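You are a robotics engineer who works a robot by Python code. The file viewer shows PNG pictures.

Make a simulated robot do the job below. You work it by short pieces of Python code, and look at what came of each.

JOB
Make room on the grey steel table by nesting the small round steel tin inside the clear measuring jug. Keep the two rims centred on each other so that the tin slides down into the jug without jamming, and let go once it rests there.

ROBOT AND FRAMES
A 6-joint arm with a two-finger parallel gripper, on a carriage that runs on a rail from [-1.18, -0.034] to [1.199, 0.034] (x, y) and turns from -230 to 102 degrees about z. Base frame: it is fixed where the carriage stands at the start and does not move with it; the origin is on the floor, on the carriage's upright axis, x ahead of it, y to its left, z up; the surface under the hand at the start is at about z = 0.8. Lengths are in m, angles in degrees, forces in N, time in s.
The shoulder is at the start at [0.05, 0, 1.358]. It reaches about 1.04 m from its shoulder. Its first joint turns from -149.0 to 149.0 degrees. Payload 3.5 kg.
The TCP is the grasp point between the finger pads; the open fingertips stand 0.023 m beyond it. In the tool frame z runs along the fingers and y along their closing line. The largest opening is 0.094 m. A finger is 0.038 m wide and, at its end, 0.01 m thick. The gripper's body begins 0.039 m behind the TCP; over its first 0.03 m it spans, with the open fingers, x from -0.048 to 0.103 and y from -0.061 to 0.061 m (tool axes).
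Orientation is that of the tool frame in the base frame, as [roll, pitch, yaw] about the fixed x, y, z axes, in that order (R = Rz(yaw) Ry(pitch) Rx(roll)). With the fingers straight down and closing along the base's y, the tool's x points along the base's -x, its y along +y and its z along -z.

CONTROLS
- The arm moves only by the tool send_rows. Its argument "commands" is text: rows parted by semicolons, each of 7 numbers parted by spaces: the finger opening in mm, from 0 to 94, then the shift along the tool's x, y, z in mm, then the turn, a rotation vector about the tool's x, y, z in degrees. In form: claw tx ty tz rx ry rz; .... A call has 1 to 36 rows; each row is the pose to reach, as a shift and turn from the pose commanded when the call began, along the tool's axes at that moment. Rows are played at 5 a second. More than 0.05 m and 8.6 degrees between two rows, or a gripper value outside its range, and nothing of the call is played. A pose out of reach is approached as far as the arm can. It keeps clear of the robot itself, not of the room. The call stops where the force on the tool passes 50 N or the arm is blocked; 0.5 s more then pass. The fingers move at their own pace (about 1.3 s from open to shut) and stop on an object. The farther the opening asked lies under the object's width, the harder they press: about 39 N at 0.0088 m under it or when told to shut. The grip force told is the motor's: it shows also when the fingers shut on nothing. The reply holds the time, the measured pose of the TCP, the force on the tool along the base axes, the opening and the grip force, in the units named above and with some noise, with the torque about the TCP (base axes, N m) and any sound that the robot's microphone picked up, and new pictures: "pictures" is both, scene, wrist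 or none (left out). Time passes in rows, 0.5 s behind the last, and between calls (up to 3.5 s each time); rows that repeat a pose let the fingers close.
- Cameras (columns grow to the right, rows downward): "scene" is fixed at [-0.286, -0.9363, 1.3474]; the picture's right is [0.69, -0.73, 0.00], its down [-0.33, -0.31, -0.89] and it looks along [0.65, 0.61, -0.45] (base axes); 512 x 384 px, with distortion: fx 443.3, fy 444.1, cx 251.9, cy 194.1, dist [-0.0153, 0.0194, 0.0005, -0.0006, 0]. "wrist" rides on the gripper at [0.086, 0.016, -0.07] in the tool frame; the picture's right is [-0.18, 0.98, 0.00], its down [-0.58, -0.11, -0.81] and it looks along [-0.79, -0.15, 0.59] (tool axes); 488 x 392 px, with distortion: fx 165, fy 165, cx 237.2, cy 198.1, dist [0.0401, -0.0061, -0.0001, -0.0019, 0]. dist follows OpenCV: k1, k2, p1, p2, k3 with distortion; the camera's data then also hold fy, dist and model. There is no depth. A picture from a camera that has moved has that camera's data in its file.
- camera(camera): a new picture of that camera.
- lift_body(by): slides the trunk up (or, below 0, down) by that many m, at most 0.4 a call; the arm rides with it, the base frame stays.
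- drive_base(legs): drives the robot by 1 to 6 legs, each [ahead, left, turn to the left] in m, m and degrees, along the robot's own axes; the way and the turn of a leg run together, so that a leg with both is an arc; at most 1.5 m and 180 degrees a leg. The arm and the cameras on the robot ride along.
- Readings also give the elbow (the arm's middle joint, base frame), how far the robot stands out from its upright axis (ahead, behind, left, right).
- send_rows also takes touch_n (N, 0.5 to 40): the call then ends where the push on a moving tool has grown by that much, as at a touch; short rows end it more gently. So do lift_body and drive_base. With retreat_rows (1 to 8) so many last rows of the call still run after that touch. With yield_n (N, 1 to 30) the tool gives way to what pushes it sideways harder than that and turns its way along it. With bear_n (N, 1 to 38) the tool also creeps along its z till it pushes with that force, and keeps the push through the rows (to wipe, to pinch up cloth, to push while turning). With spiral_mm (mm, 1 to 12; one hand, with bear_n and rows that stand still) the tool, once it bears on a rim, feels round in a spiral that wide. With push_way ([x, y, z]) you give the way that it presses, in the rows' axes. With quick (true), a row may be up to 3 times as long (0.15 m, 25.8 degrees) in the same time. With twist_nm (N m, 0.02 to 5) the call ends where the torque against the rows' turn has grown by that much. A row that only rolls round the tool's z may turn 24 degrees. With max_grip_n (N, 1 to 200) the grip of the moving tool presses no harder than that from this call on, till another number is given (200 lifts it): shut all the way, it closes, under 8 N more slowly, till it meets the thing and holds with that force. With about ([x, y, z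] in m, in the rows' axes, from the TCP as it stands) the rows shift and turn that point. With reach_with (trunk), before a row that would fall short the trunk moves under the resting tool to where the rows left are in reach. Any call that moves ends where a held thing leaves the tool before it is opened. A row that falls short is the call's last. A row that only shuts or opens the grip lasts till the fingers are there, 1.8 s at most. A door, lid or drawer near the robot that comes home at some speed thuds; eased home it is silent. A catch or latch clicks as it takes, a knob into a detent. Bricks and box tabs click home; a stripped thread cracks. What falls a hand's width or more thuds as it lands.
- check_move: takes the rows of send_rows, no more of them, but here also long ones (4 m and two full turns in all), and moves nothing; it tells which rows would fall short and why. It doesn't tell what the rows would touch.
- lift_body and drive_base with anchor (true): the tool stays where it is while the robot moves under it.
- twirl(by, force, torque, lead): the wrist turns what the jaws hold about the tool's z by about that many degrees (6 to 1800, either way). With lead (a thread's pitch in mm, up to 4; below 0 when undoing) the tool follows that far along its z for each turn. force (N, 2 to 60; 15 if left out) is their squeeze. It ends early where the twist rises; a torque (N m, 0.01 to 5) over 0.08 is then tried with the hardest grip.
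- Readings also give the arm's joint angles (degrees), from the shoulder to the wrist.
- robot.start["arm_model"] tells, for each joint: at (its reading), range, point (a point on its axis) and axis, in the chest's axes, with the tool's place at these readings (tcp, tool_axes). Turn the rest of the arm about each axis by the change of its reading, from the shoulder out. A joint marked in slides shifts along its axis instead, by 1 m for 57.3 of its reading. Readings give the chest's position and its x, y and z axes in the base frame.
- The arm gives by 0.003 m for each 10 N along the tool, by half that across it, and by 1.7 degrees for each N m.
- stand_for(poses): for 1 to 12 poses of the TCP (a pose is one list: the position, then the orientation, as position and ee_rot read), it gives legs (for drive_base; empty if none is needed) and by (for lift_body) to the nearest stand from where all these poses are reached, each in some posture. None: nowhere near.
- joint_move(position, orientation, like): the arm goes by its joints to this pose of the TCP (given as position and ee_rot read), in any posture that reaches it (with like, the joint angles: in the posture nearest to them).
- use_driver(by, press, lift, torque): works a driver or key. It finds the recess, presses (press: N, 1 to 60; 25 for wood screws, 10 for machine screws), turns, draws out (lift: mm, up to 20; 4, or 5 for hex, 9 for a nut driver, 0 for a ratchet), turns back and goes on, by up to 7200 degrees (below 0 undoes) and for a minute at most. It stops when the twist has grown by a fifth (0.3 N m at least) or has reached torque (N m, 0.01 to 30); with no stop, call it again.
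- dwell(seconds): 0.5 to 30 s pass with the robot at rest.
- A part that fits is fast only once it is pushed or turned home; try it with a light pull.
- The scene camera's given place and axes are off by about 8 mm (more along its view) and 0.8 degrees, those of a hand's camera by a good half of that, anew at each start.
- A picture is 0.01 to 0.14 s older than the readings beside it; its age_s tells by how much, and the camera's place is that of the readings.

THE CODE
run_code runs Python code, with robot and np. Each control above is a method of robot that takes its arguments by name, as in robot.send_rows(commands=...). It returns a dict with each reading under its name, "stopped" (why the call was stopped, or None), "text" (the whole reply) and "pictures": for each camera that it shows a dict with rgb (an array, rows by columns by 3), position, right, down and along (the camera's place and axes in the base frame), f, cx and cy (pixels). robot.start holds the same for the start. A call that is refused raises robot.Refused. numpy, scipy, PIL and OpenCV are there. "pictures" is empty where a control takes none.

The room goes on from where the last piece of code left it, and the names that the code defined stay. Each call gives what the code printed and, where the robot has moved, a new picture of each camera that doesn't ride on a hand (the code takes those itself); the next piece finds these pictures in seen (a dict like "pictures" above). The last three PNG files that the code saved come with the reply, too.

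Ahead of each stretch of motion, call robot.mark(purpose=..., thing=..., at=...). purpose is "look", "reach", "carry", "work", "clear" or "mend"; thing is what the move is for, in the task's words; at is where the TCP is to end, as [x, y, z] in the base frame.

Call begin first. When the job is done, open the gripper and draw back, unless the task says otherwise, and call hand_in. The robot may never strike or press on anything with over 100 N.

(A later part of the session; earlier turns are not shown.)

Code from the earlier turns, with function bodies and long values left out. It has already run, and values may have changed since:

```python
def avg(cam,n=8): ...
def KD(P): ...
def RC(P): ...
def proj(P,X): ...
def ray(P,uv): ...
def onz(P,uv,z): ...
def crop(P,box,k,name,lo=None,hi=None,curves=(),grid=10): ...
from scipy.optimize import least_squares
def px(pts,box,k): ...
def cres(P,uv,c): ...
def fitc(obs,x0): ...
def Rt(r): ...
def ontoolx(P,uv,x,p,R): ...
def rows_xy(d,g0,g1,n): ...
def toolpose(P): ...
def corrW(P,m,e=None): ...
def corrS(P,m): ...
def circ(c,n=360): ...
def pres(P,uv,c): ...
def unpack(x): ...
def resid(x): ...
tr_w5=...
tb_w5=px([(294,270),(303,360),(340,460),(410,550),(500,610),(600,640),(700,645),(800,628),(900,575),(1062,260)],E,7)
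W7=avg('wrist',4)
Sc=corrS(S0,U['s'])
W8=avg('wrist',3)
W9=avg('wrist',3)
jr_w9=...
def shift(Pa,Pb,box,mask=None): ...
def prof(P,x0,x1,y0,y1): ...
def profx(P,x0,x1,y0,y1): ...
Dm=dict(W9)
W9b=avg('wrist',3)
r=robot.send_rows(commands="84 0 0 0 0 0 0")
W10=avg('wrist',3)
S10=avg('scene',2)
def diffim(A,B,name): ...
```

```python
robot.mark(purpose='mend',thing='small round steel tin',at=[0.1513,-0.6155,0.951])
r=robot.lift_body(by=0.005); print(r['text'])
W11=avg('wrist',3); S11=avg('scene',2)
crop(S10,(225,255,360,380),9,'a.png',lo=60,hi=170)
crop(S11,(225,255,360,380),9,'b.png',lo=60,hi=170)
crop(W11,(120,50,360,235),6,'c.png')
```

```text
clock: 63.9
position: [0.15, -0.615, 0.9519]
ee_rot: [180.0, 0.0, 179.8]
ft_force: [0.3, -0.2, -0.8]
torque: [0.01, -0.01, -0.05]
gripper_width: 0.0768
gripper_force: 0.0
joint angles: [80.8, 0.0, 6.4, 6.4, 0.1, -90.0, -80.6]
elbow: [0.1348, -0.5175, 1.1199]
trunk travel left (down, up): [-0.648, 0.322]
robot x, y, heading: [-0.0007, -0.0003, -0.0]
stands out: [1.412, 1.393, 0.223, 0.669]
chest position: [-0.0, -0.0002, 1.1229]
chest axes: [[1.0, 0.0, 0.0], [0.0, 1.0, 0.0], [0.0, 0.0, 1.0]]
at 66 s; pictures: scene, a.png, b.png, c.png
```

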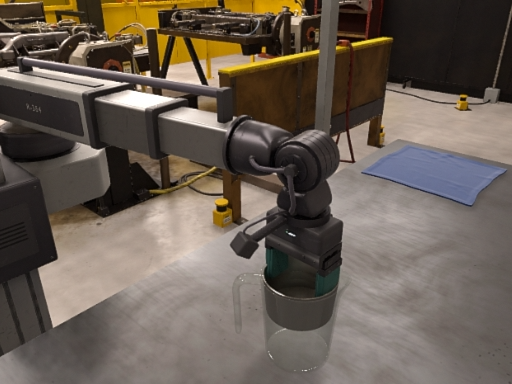

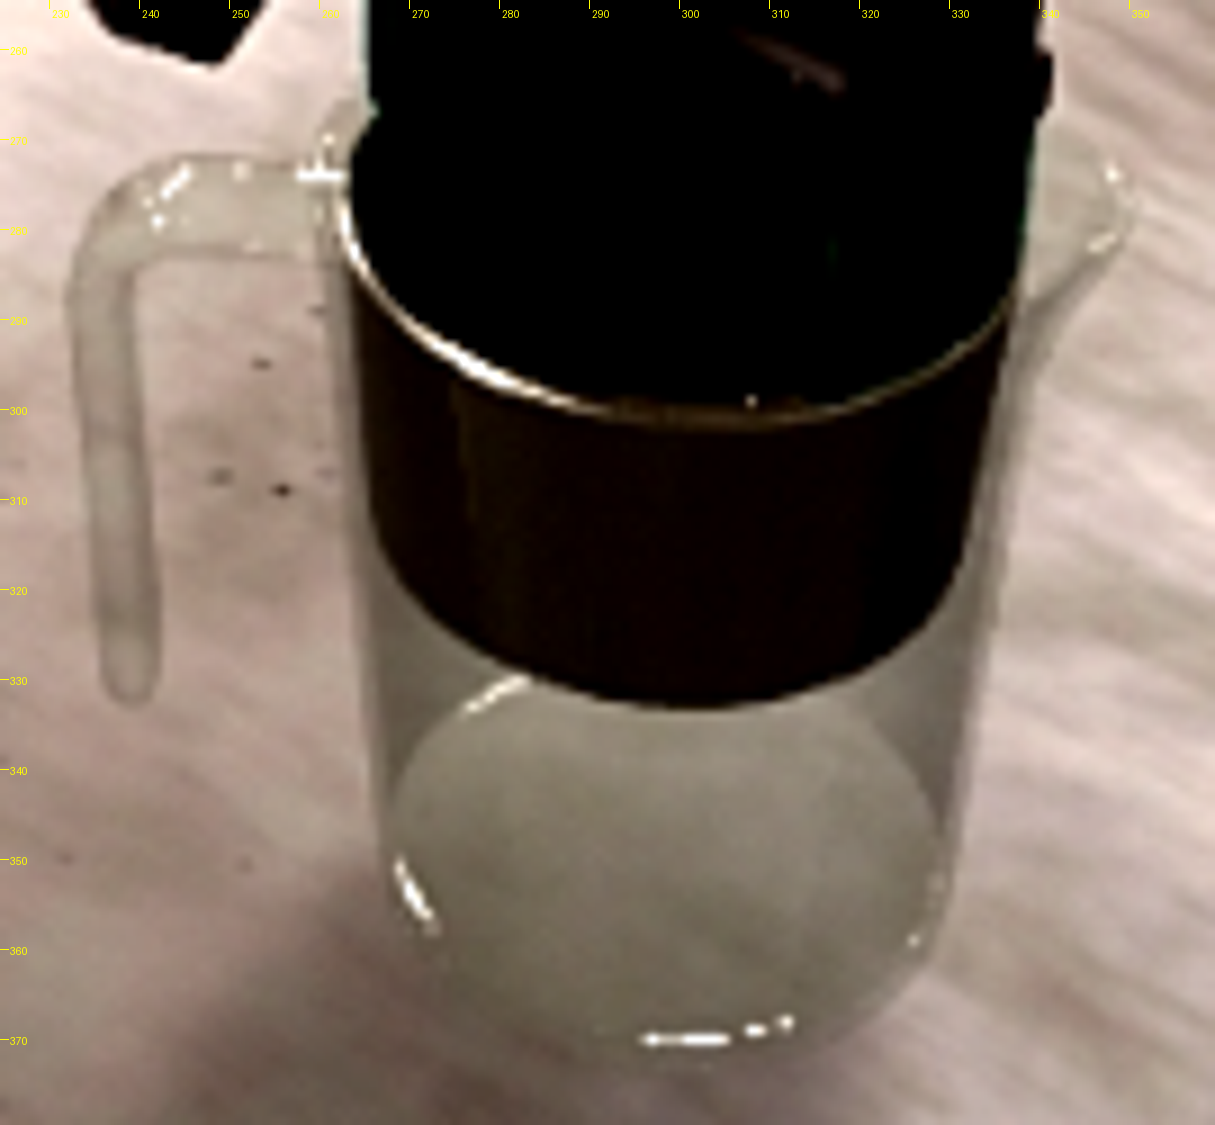

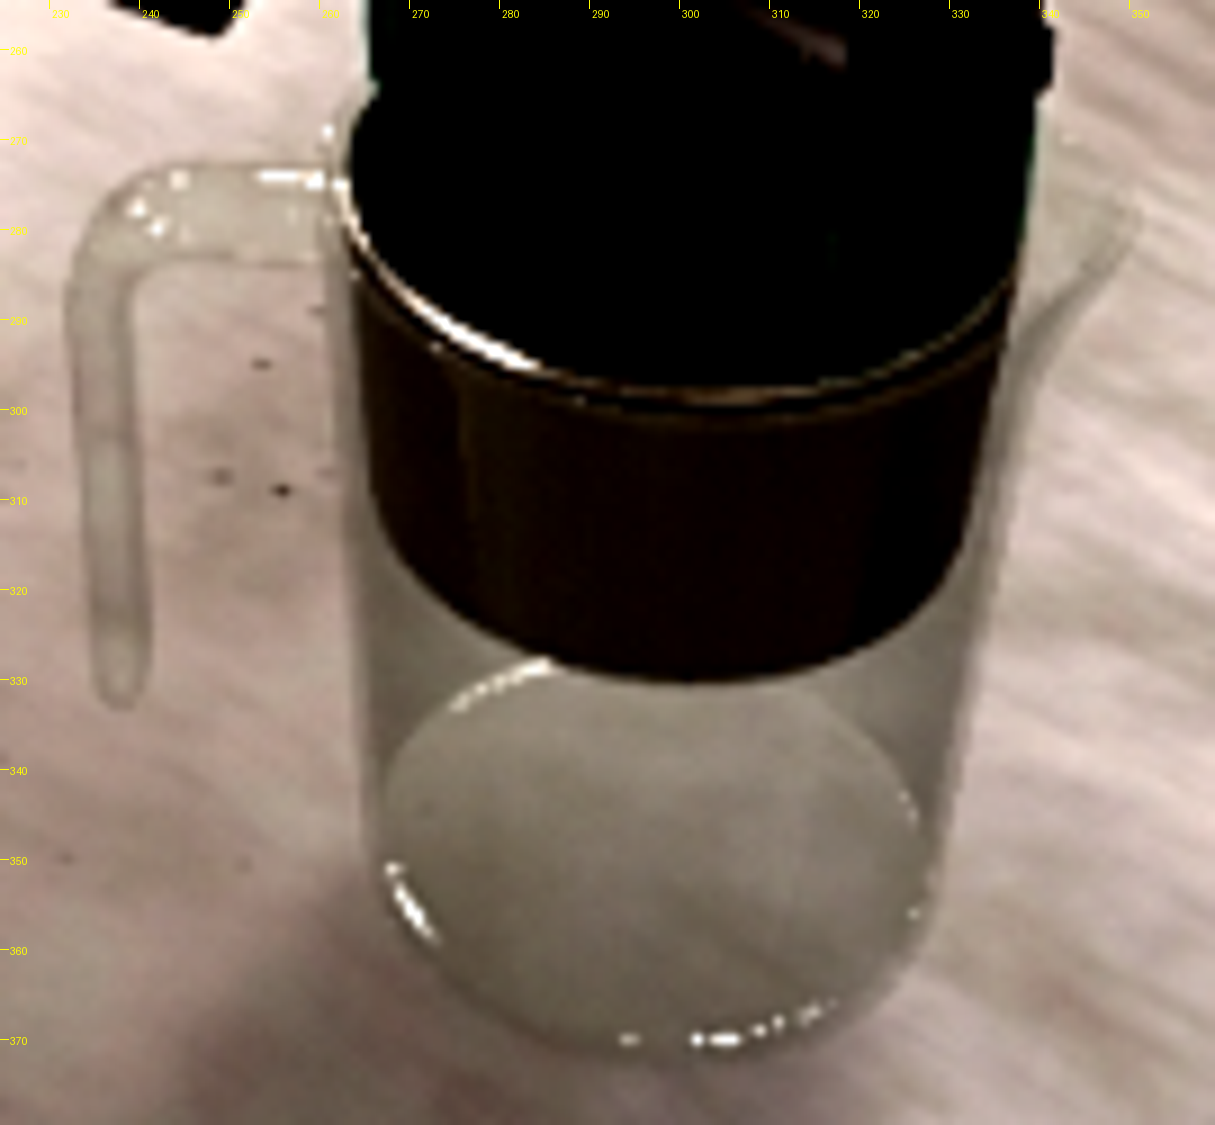

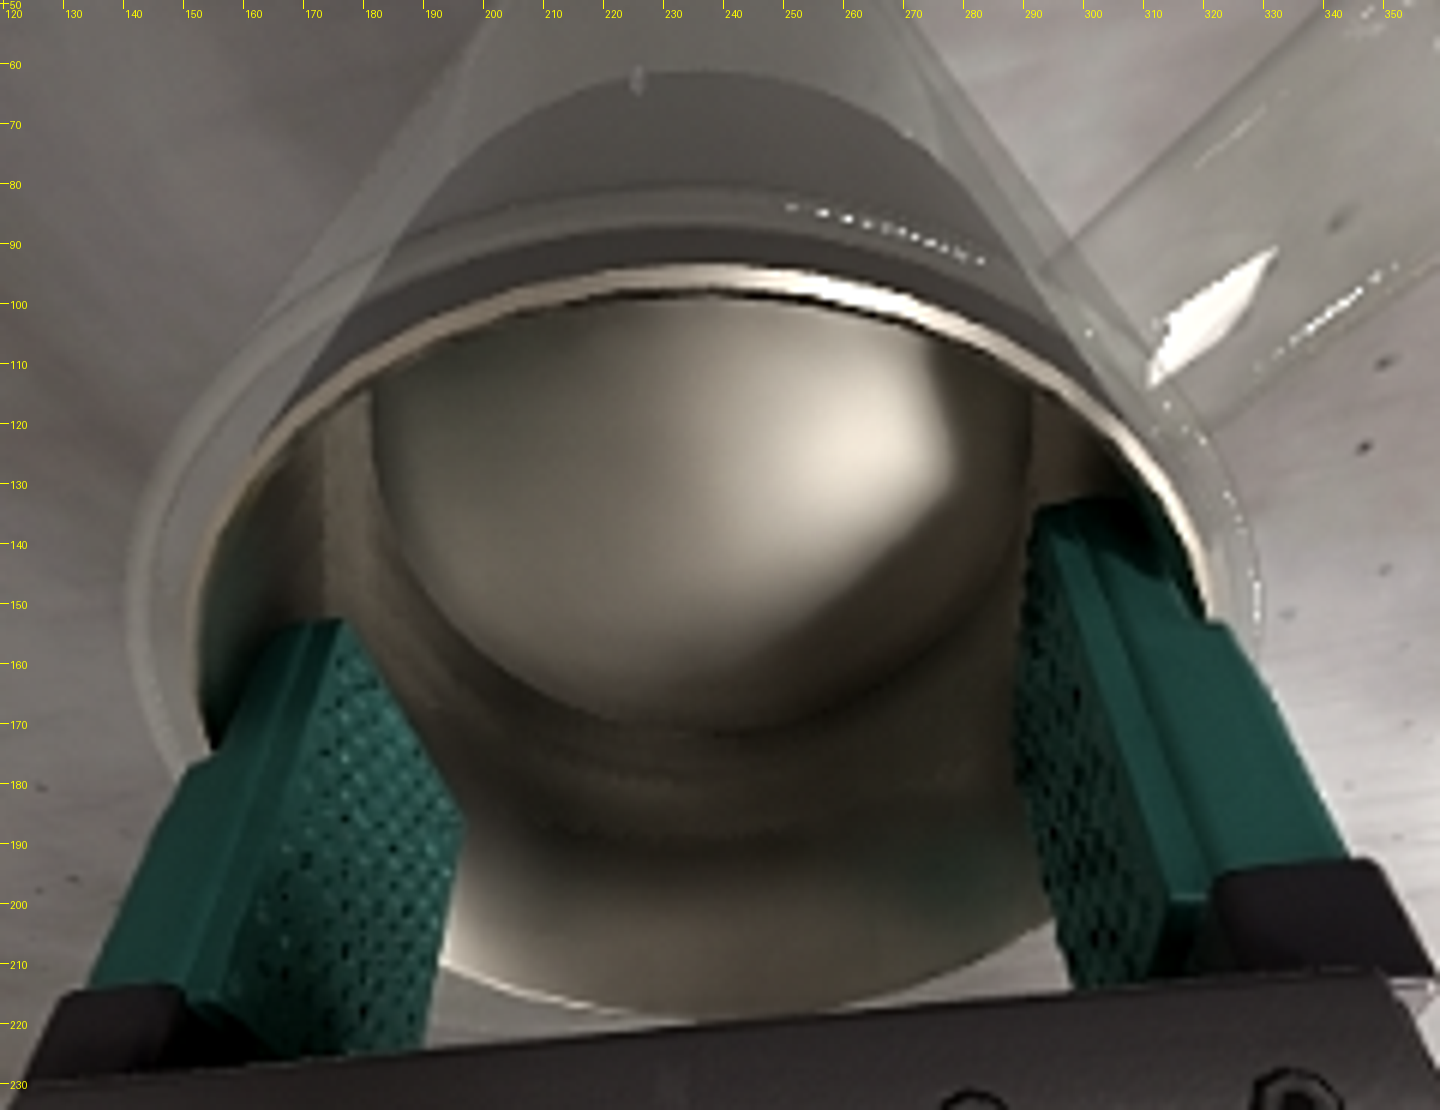

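```python
robot.mark(purpose='look',thing='small round steel tin in the clear measuring jug',at=[0.1513,-0.613,0.951])
r=robot.send_rows(commands="84 0 2.5 0 0 0 0",touch_n=3); print(r['text'])
W12=avg('wrist',3); S12=avg('scene',2)
for b in ((135,156,146,152),(316,337,144,149)):
    print(b)
    for nm,P in (('W10',W10),('W11',W11),('W12',W12)): print(nm,profx(P,*b))
for nm,P in (('W10',W10),('W11',W11),('W12',W12)): print(nm,prof(P,230,240,76,98))
print('table shift',shift(W11,W12,(340,135,400,175)))
print('handle shift scene',shift(S11,S12,(229,285,244,335)),'tin',shift(S11,S12,(262,305,338,335)))
crop(S12,(225,255,360,380),9,'b.png',lo=60,hi=170)
crop(W12,(120,50,360,235),6,'c.png')
```

```text
clock: 67.1
position: [0.1511, -0.6138, 0.9513]
ee_rot: [180.0, 0.0, 179.8]
ft_force: [0.9, -0.3, -1.2]
torque: [-0.03, 0.01, -0.02]
gripper_width: 0.0769
gripper_force: 0.0
joint angles: [80.7, 0.0, 6.4, 6.4, 0.1, -90.0, -80.5]
elbow: [0.1329, -0.5139, 1.1206]
joints allow a turn about the tool's z of: [250.0, -90.0]
trunk travel left (down, up): [-0.648, 0.322]
robot x, y, heading: [-0.0007, -0.0003, -0.0]
stands out: [1.412, 1.394, 0.223, 0.667]
chest position: [-0.0, -0.0003, 1.1229]
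chest axes: [[1.0, 0.0, 0.0], [0.0, 1.0, 0.0001], [0.0, -0.0001, 1.0]]
(135, 156, 146, 152)
W10 [102. 102. 101. 105. 111. 117. 120. 116. 107. 106. 113. 113. 111. 108.
 107. 105. 110. 112.  89.  65.  56.]
W11 [101. 101. 100.  99.  97. 100. 109. 115. 115. 110. 101. 100. 102. 104.
 102. 100. 105. 107.  86.  62.  53.]
W12 [101. 100. 100.  99.  97. 102. 110. 116. 116. 110. 101. 102. 104. 104.
 103. 101. 106. 108.  87.  63.  54.]
(316, 337, 144, 149)
W10 [ 31.  27.  35. 125. 200. 175. 159. 161. 162. 162. 162. 159. 142. 149.
 154. 156. 187. 142. 162. 163. 163.]
W11 [ 30.  25.  34. 121. 194. 169. 155. 156. 153. 143. 149. 150. 157. 163.
 156. 162. 161. 160. 159. 159. 160.]
W12 [ 31.  24.  38. 129. 193. 168. 156. 155. 146. 147. 151. 151. 169. 146.
 164. 161. 160. 159. 160. 160. 161.]
W10 [ 80.  80.  80.  79.  79.  79.  79.  78.  77.  75.  72.  83.  89.  86.
  88.  89.  93.  63. 127. 153. 154. 130.]
W11 [ 77.  77.  76.  75.  70.  77.  85.  84.  83.  84.  89.  74.  58.  59.
  59.  60.  58.  50. 127. 147. 149. 124.]
W12 [ 78.  78.  77.  76.  70.  76.  85.  85.  84.  85.  90.  75.  59.  59.
  60.  60.  58.  50. 128. 148. 150. 125.]
table shift [-1.33  0.07]
handle shift scene [-0.67 -0.12] tin [-0.87 -0.79]
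at 69 s; pictures: scene, b.png, c.png
```

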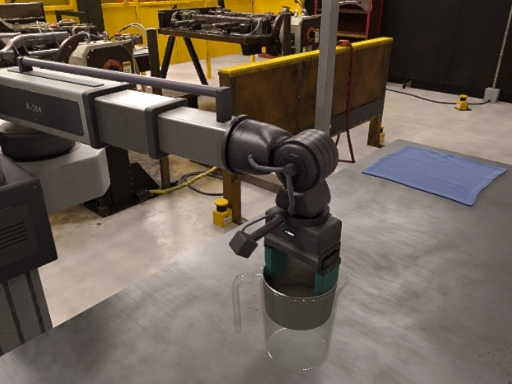

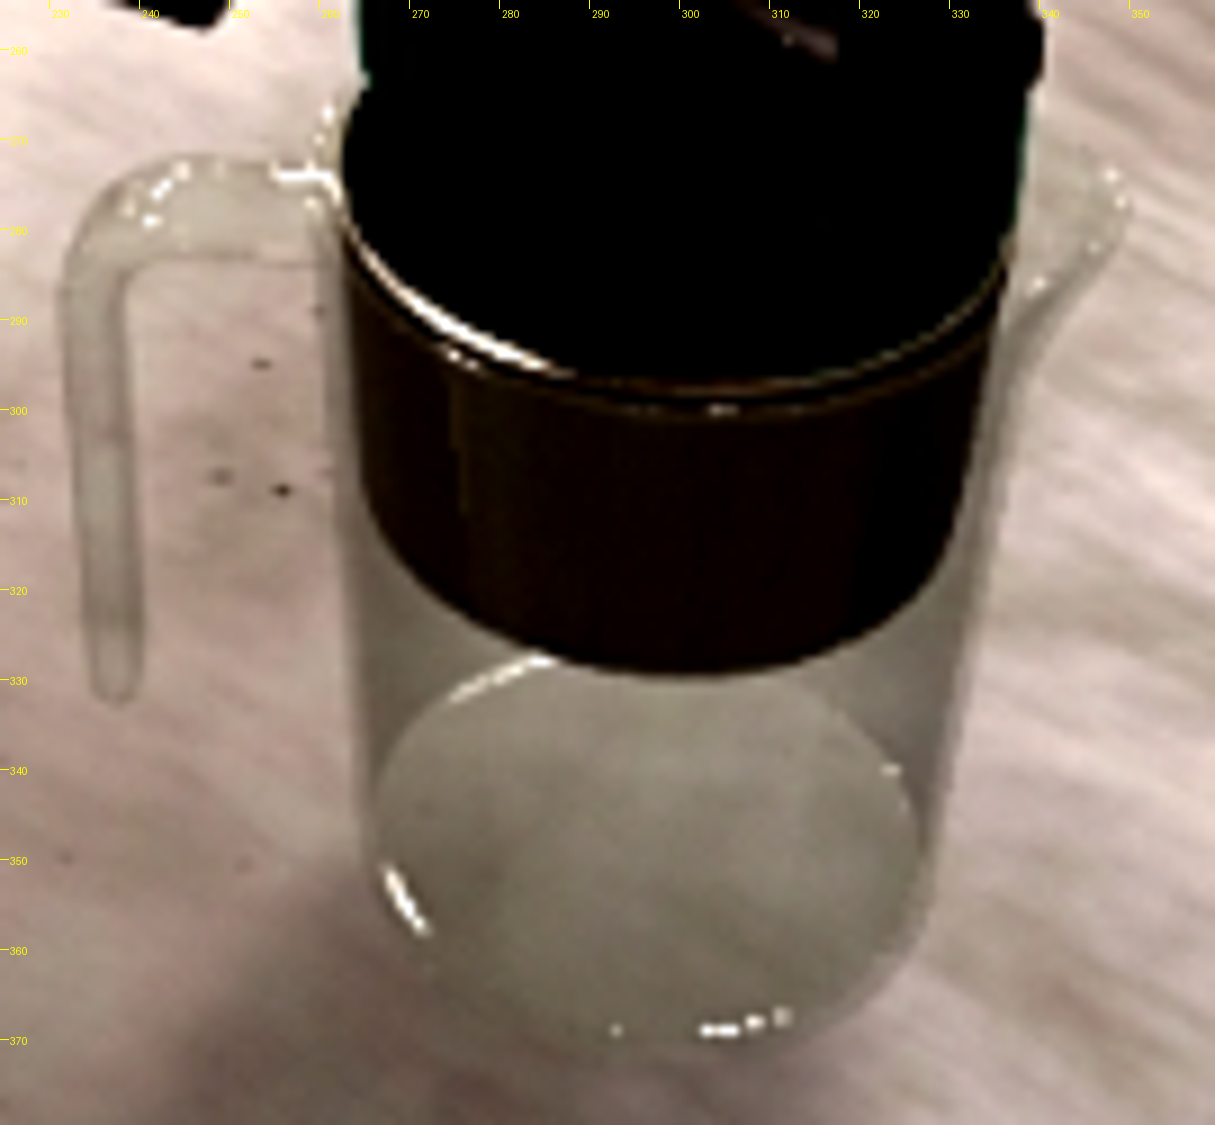

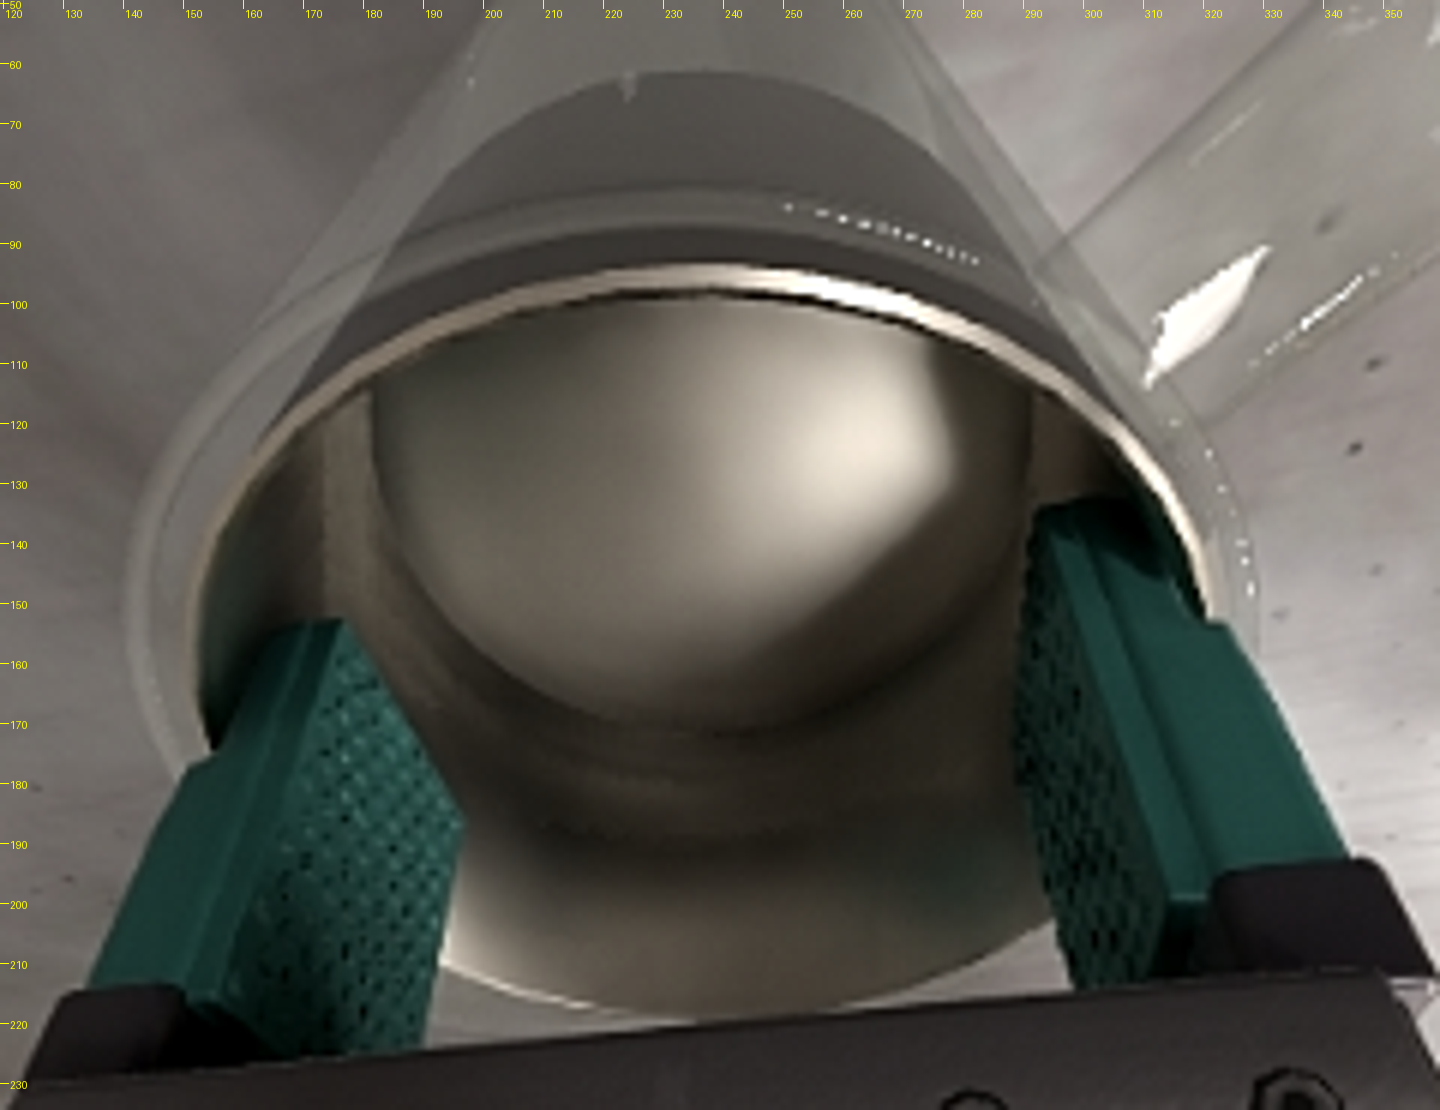

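```python
robot.mark(purpose='carry',thing='small round steel tin',at=[0.1512,-0.6148,0.944])
r=robot.send_rows(commands="84 0 -1.3 0 0 0 0"); print(r['position'],r['stopped'])
r=robot.lift_body(by=-0.008,touch_n=8); print(r['text'])
W13=avg('wrist',2); S13=avg('scene',1)
crop(S13,(220,210,370,384),7,'b.png')
crop(W13,(120,50,360,235),6,'c.png',curves=[(tr_w5,'red'),(tb_w5,'red'),(jr_w9,'cyan')])
diffim(W13,W8,'a.png')
```

```text
[0.1501, -0.6159, 0.9505] None
clock: 71.4
position: [0.15, -0.6177, 0.9475]
ee_rot: [180.0, 0.0, 179.8]
ft_force: [-0.8, -0.4, -2.2]
torque: [0.0, -0.01, 0.0]
gripper_width: 0.0768
gripper_force: 0.1
joint angles: [80.8, 0.0, 6.4, 6.4, 0.1, -90.0, -80.6]
elbow: [0.1356, -0.517, 1.1183]
trunk travel left (down, up): [-0.643, 0.327]
robot x, y, heading: [-0.0007, -0.0003, -0.0]
stands out: [1.412, 1.394, 0.223, 0.668]
chest position: [0.0017, -0.0002, 1.1183]
chest axes: [[1.0, 0.0, 0.0], [0.0, 1.0, 0.0], [0.0, 0.0, 1.0]]
stopped: the force on the tool changed by as much as was asked; the commanded pose is now the measured one
at 73 s; pictures: scene, b.png, c.png, a.png
```

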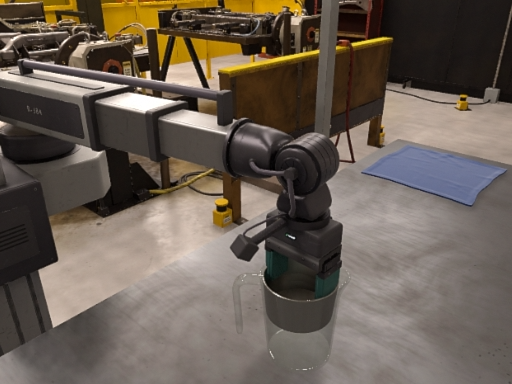

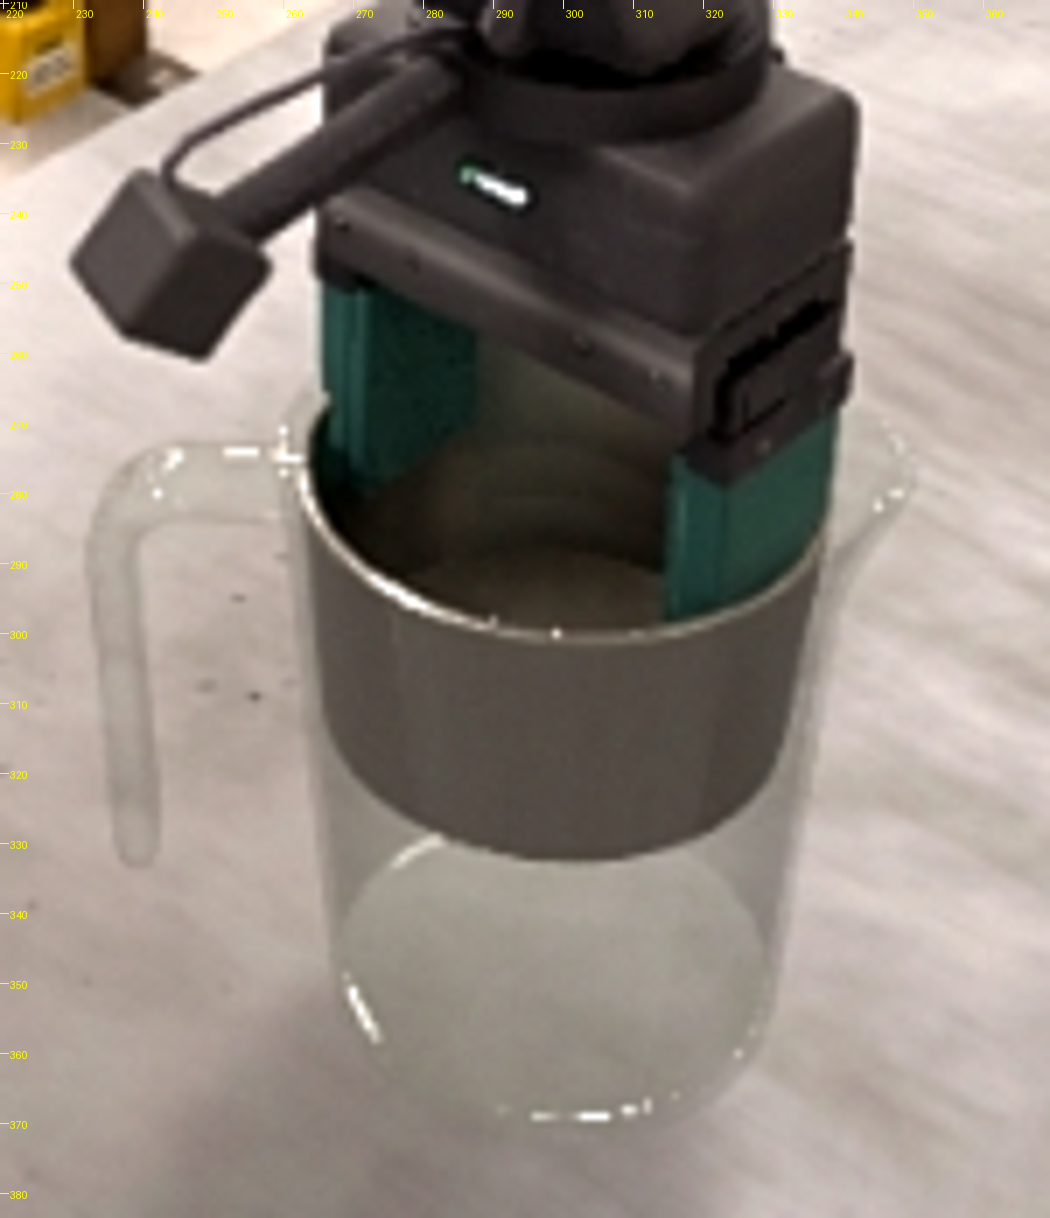

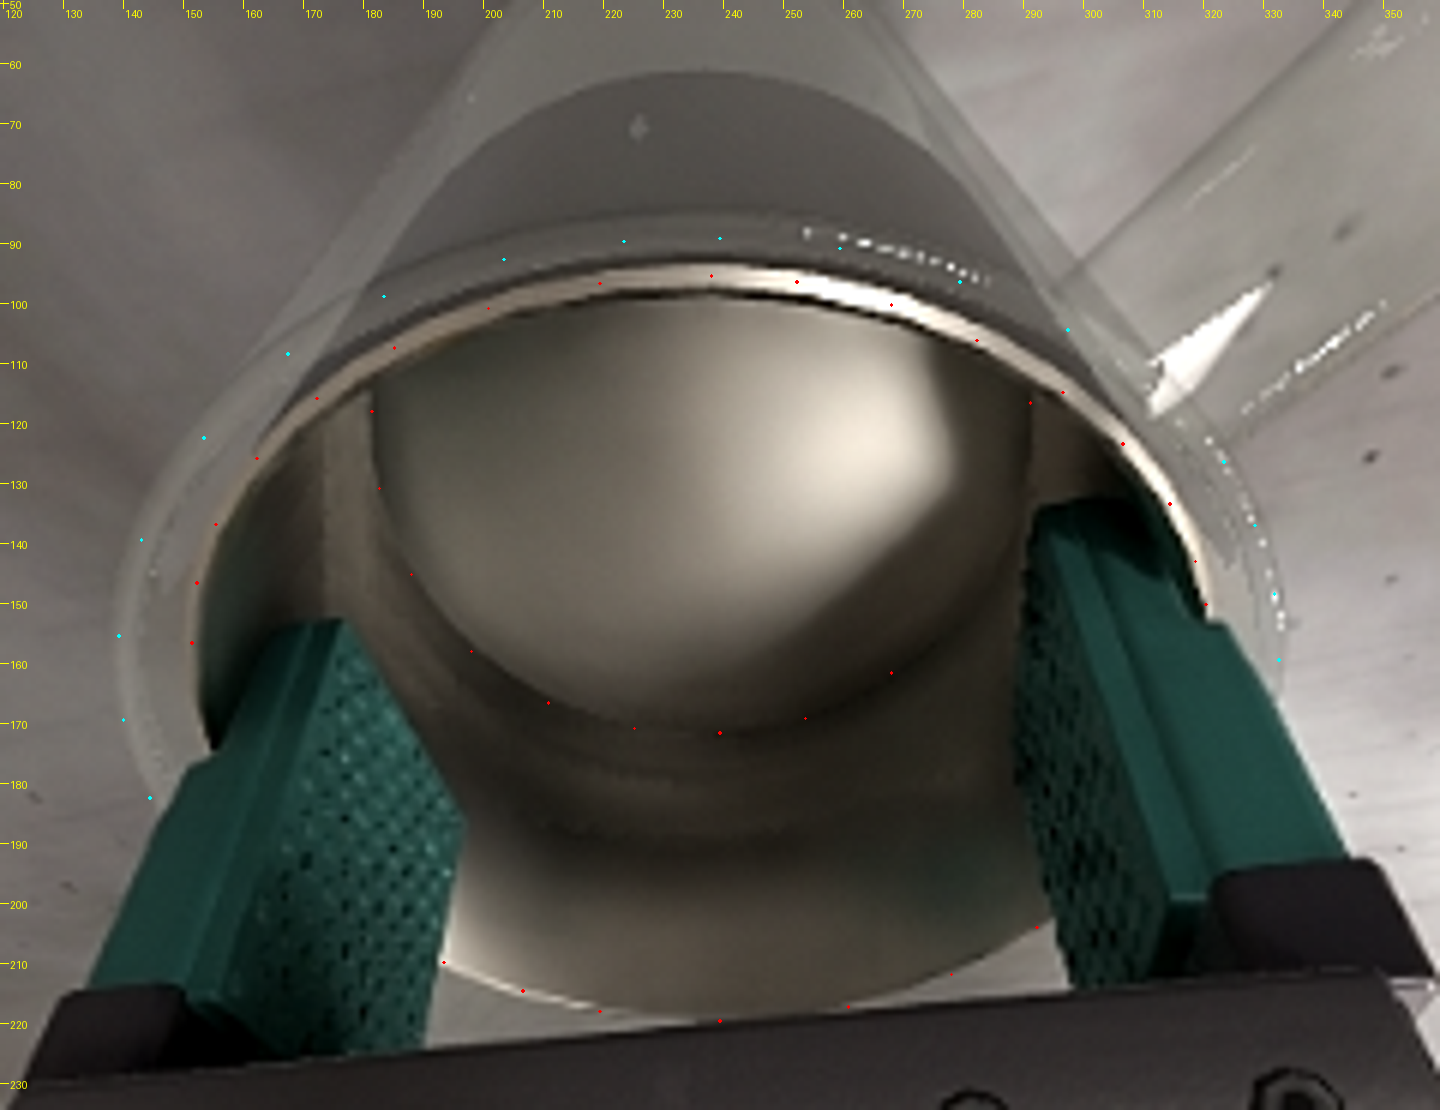

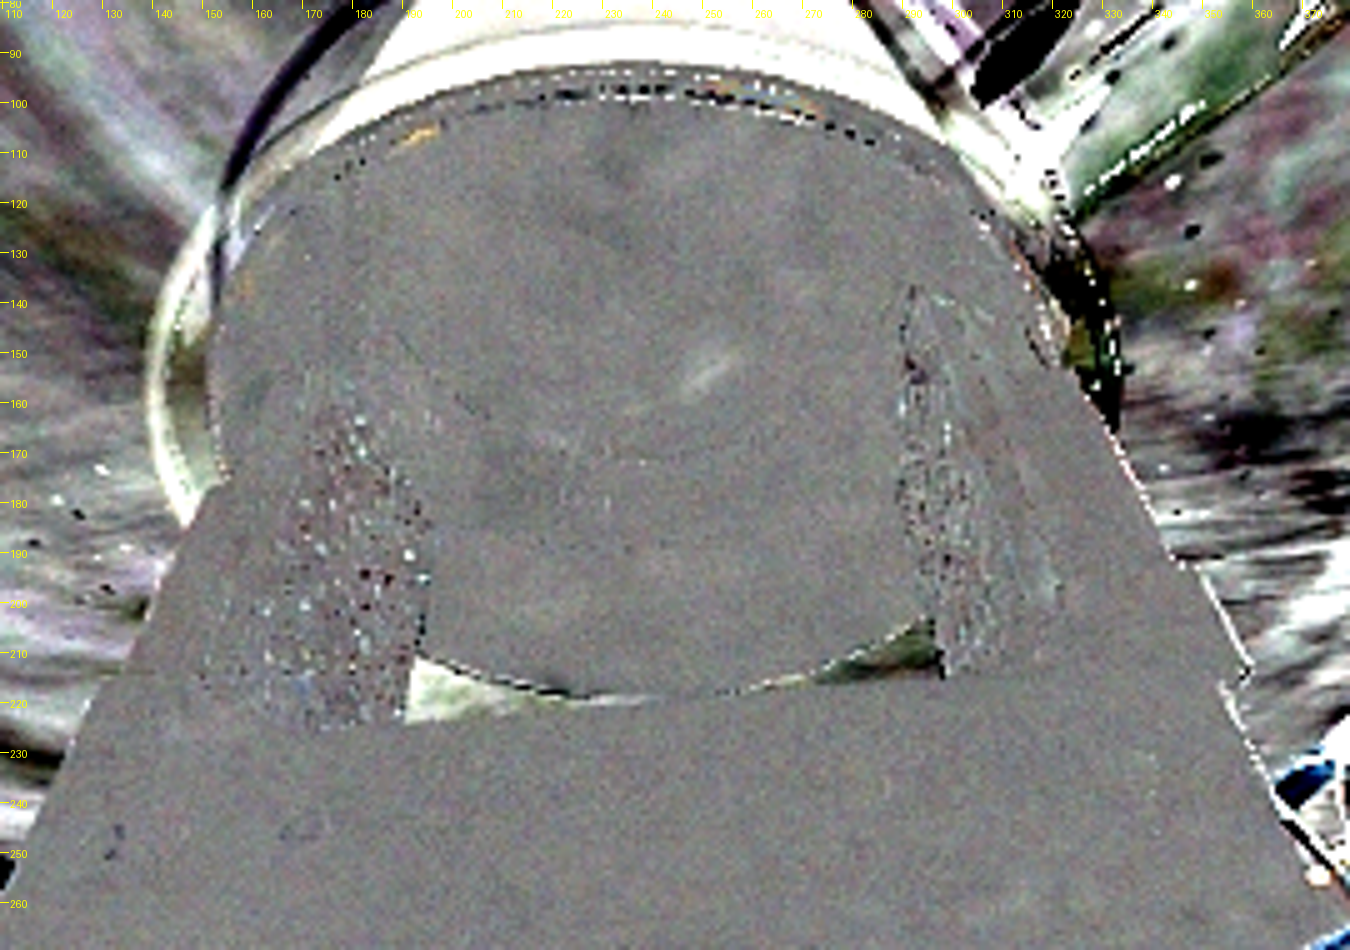

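```python
r=robot.lift_body(by=-0.0015); print(r['text'])
S14=avg('scene',1)
crop(S14,(225,255,360,380),9,'b.png',lo=60,hi=170)
```

```text
clock: 75.5
position: [0.152, -0.616, 0.9442]
ee_rot: [179.9, 0.0, 179.8]
ft_force: [1.3, -0.4, 1.1]
torque: [0.03, 0.02, 0.0]
gripper_width: 0.0768
gripper_force: 0.1
joint angles: [80.7, 0.0, 6.4, 6.4, 0.1, -90.0, -80.5]
elbow: [0.1357, -0.5168, 1.1148]
trunk travel left (down, up): [-0.642, 0.328]
robot x, y, heading: [-0.0007, -0.0003, -0.0]
stands out: [1.412, 1.394, 0.223, 0.669]
chest position: [-0.0002, 0.0002, 1.1175]
chest axes: [[1.0, 0.0, 0.0], [0.0, 1.0, 0.0001], [0.0, -0.0001, 1.0]]
at 76 s; pictures: scene, b.png
```

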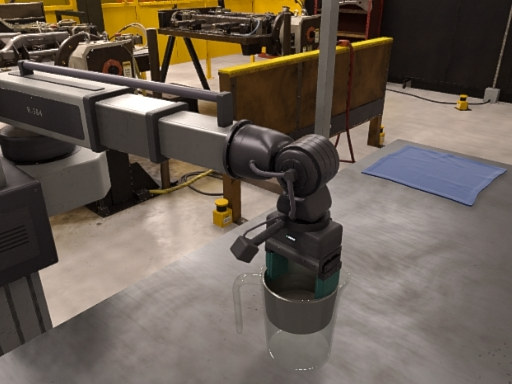

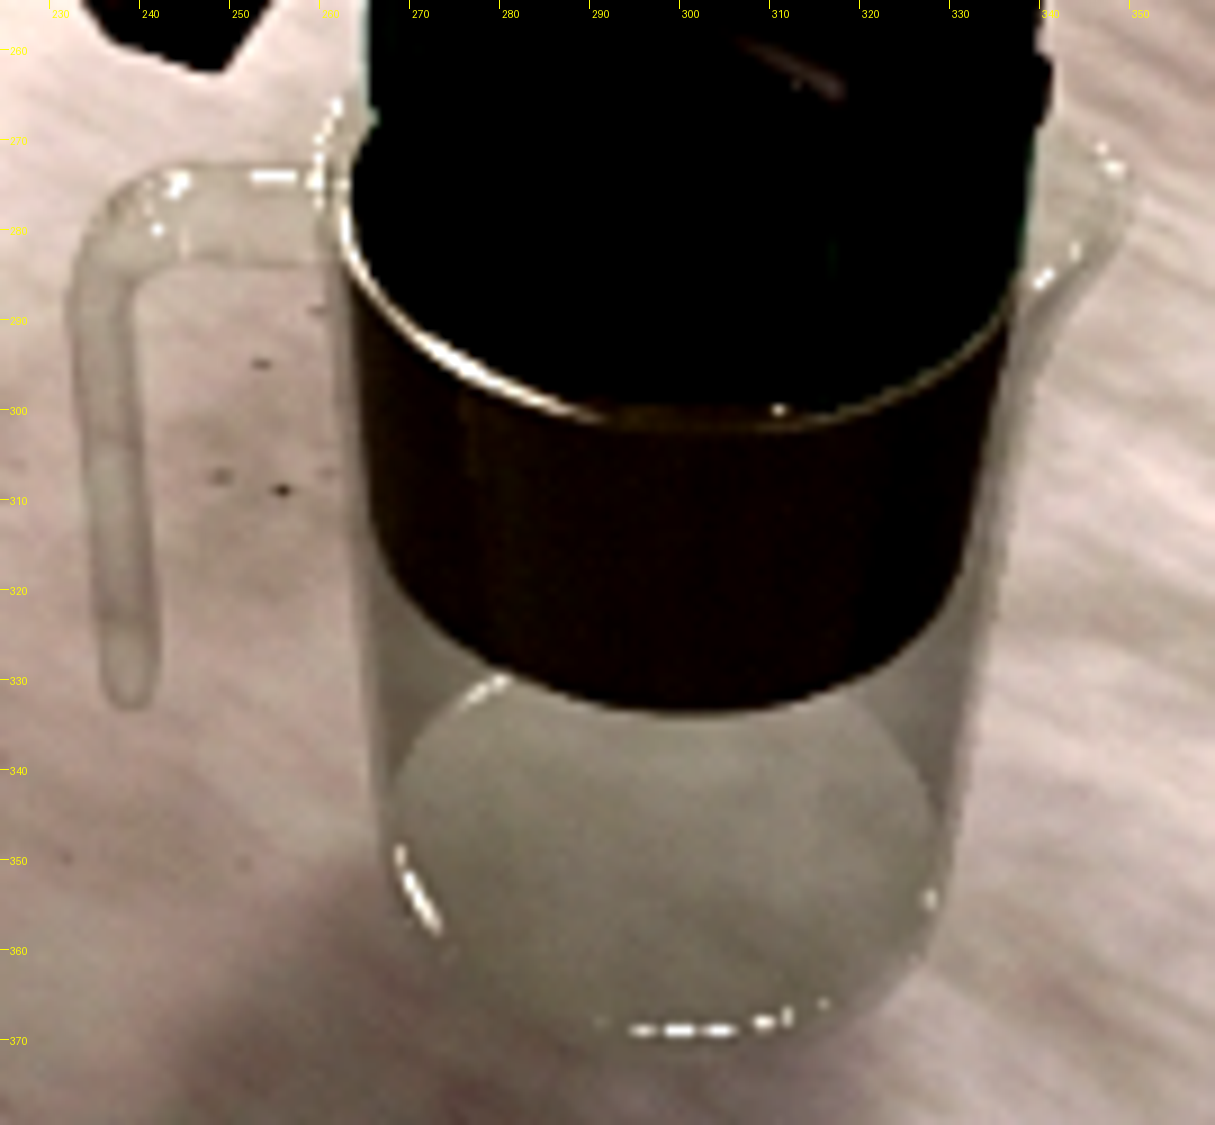

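```python
robot.mark(purpose='clear',thing='small round steel tin',at=[0.151,-0.616,1.075])
r=robot.send_rows(commands="64 0 0 0 0 0 0"); print(r['text'])
W15=avg('wrist',2); S15=avg('scene',1)
crop(S15,(220,210,370,384),7,'b.png')
crop(W15,(120,50,360,235),6,'c.png',curves=[(tr_w5,'red'),(tb_w5,'red'),(jr_w9,'cyan')])
```

```text
clock: 77.6
position: [0.1518, -0.616, 0.9443]
ee_rot: [180.0, 0.1, 179.8]
ft_force: [-0.1, 0.0, 1.0]
mean force: [0.09, -0.05, -0.11]
torque: [0.0, 0.03, 0.06]
gripper_width: 0.0643
gripper_force: 0.1
joint angles: [80.7, 0.0, 6.4, 6.4, 0.2, -90.0, -80.5]
elbow: [0.135, -0.5184, 1.116]
joints allow a turn about the tool's z of: [250.0, -90.0]
trunk travel left (down, up): [-0.642, 0.328]
robot x, y, heading: [-0.0007, -0.0003, -0.0]
stands out: [1.412, 1.394, 0.223, 0.665]
chest position: [-0.0003, 0.0003, 1.1176]
chest axes: [[1.0, 0.0, 0.0], [0.0, 1.0, 0.0], [0.0, 0.0, 1.0]]
at 78 s; pictures: scene, b.png, c.png
```

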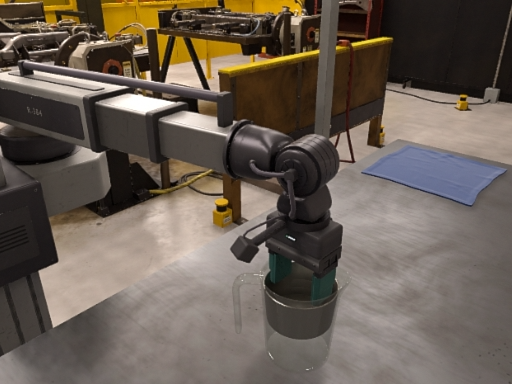

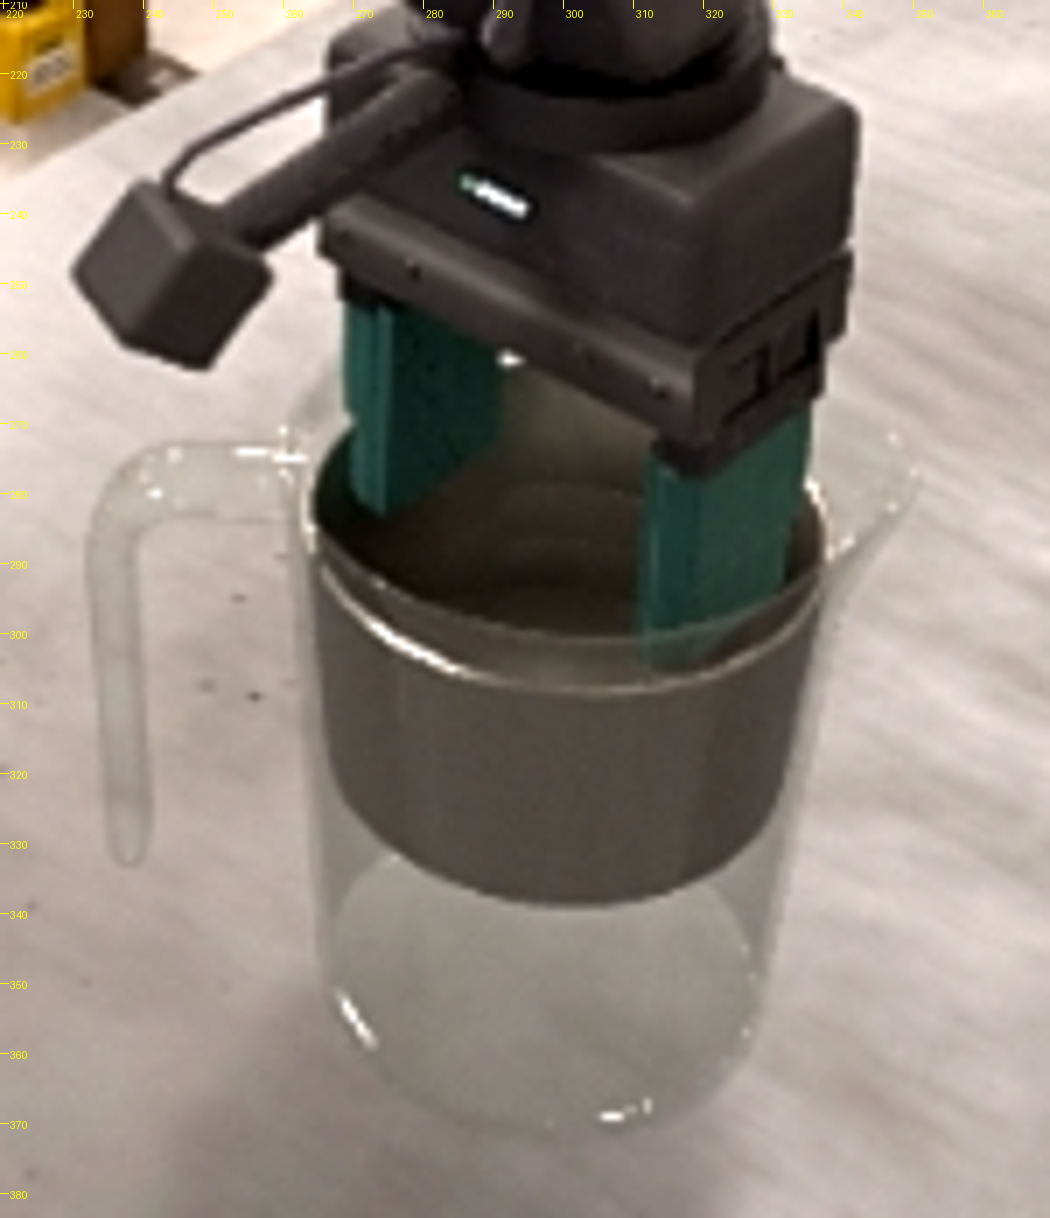

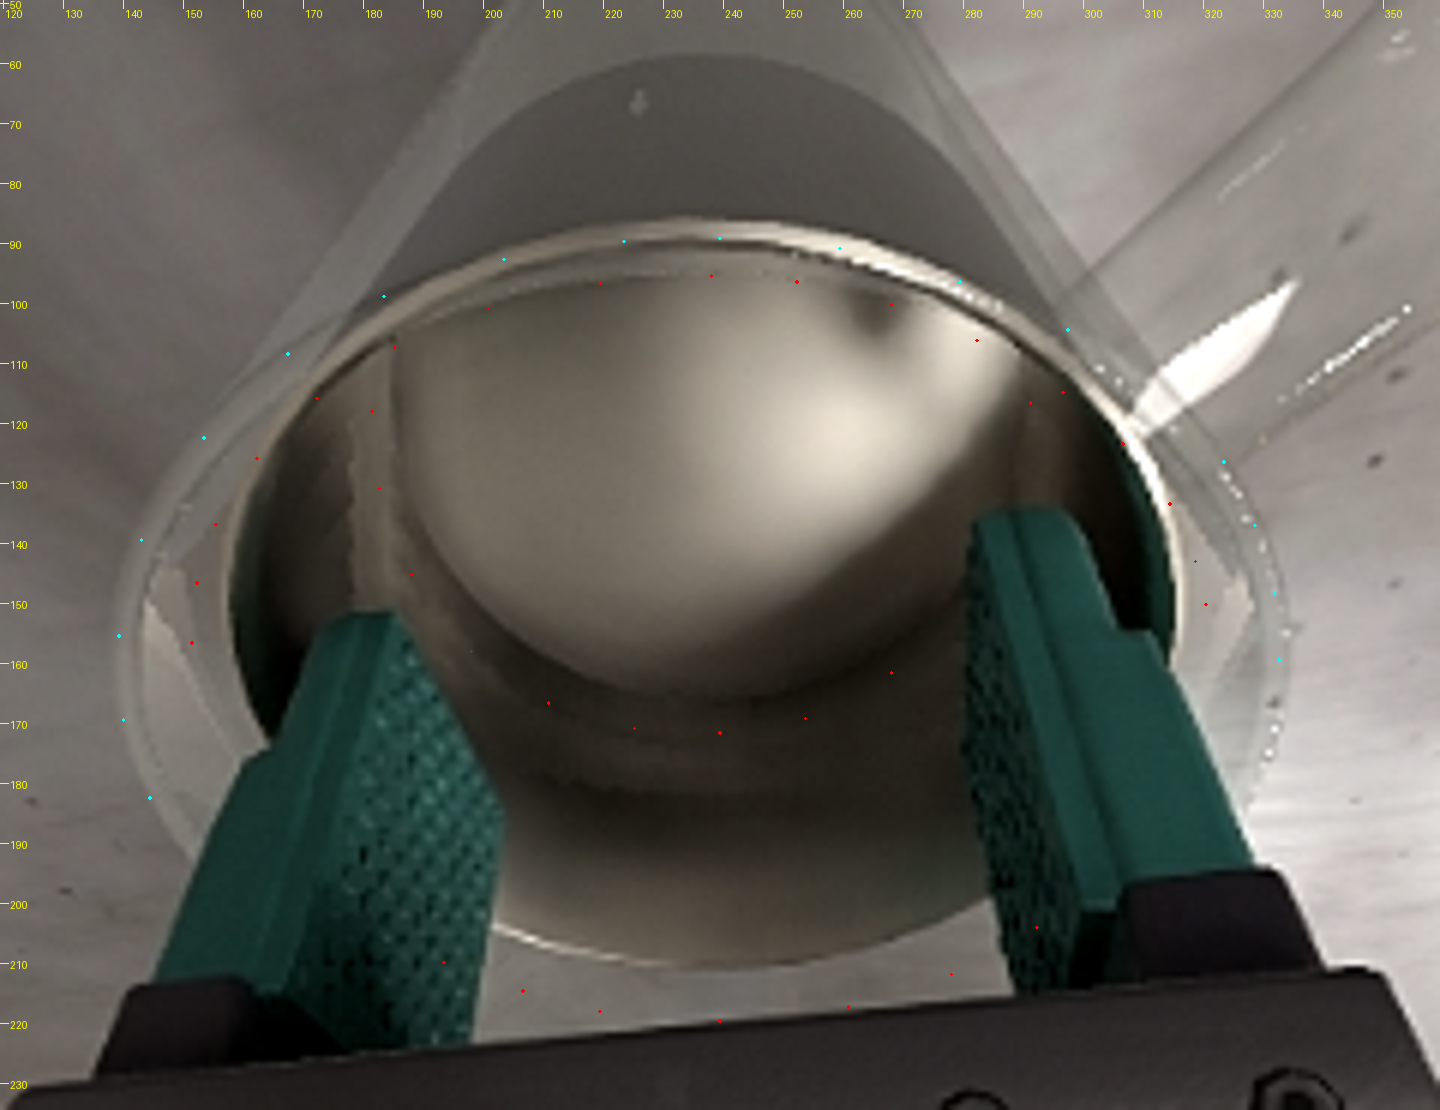

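```python
robot.mark(purpose='clear',thing='small round steel tin',at=[0.135,-0.54,1.065])
r=robot.lift_body(by=0.12); print(r['position'],r['ft_force'],r['stopped'])
if not r['stopped']:
    r=robot.send_rows(commands=rows_xy(np.array([-0.016,0.076]),64,94,5)); print(r['text'])
W16=avg('wrist',3); S16=avg('scene',2)
crop(S16,(220,230,370,384),7,'b.png')
crop(W16,(90,0,290,180),6,'c.png')
print(shift(S15,S16,(262,305,338,345)))
tr_s16=px([(310,520),(325,570),(385,632),(450,668),(520,688),(600,695),(690,686),(770,650),(820,590),(812,485)],(220,210),7)
f=least_squares(lambda c:pres(Sc,tr_s16,[.1533,c[0],c[1],c[2]]),[-.617,.93,.055],x_scale=1e-3); print(f.x,np.std(f.fun))
```

```text
[0.1504, -0.6157, 1.0648] [0.3, -0.3, -0.2] None
clock: 80.8
position: [0.136, -0.5389, 1.0649]
ee_rot: [-179.8, 0.2, 179.8]
ft_force: [-0.2, -0.6, 0.3]
torque: [-0.03, 0.02, 0.02]
gripper_width: 0.0938
gripper_force: 0.0
joint angles: [81.0, 0.0, 4.1, 4.1, 0.2, -89.8, -80.8]
elbow: [0.117, -0.4394, 1.2391]
joints allow a turn about the tool's z of: [250.0, -90.0]
trunk travel left (down, up): [-0.762, 0.208]
robot x, y, heading: [-0.0007, -0.0003, -0.0]
stands out: [1.412, 1.393, 0.223, 0.599]
chest position: [-0.0006, 0.0008, 1.2368]
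chest axes: [[1.0, 0.0, 0.0], [0.0, 1.0, 0.0], [0.0, 0.0, 1.0]]
[ 0.01 -0.02]
[-0.61846362  0.92616467  0.05466306] 0.25243433168803836
at 81 s; pictures: scene, b.png, c.png
```

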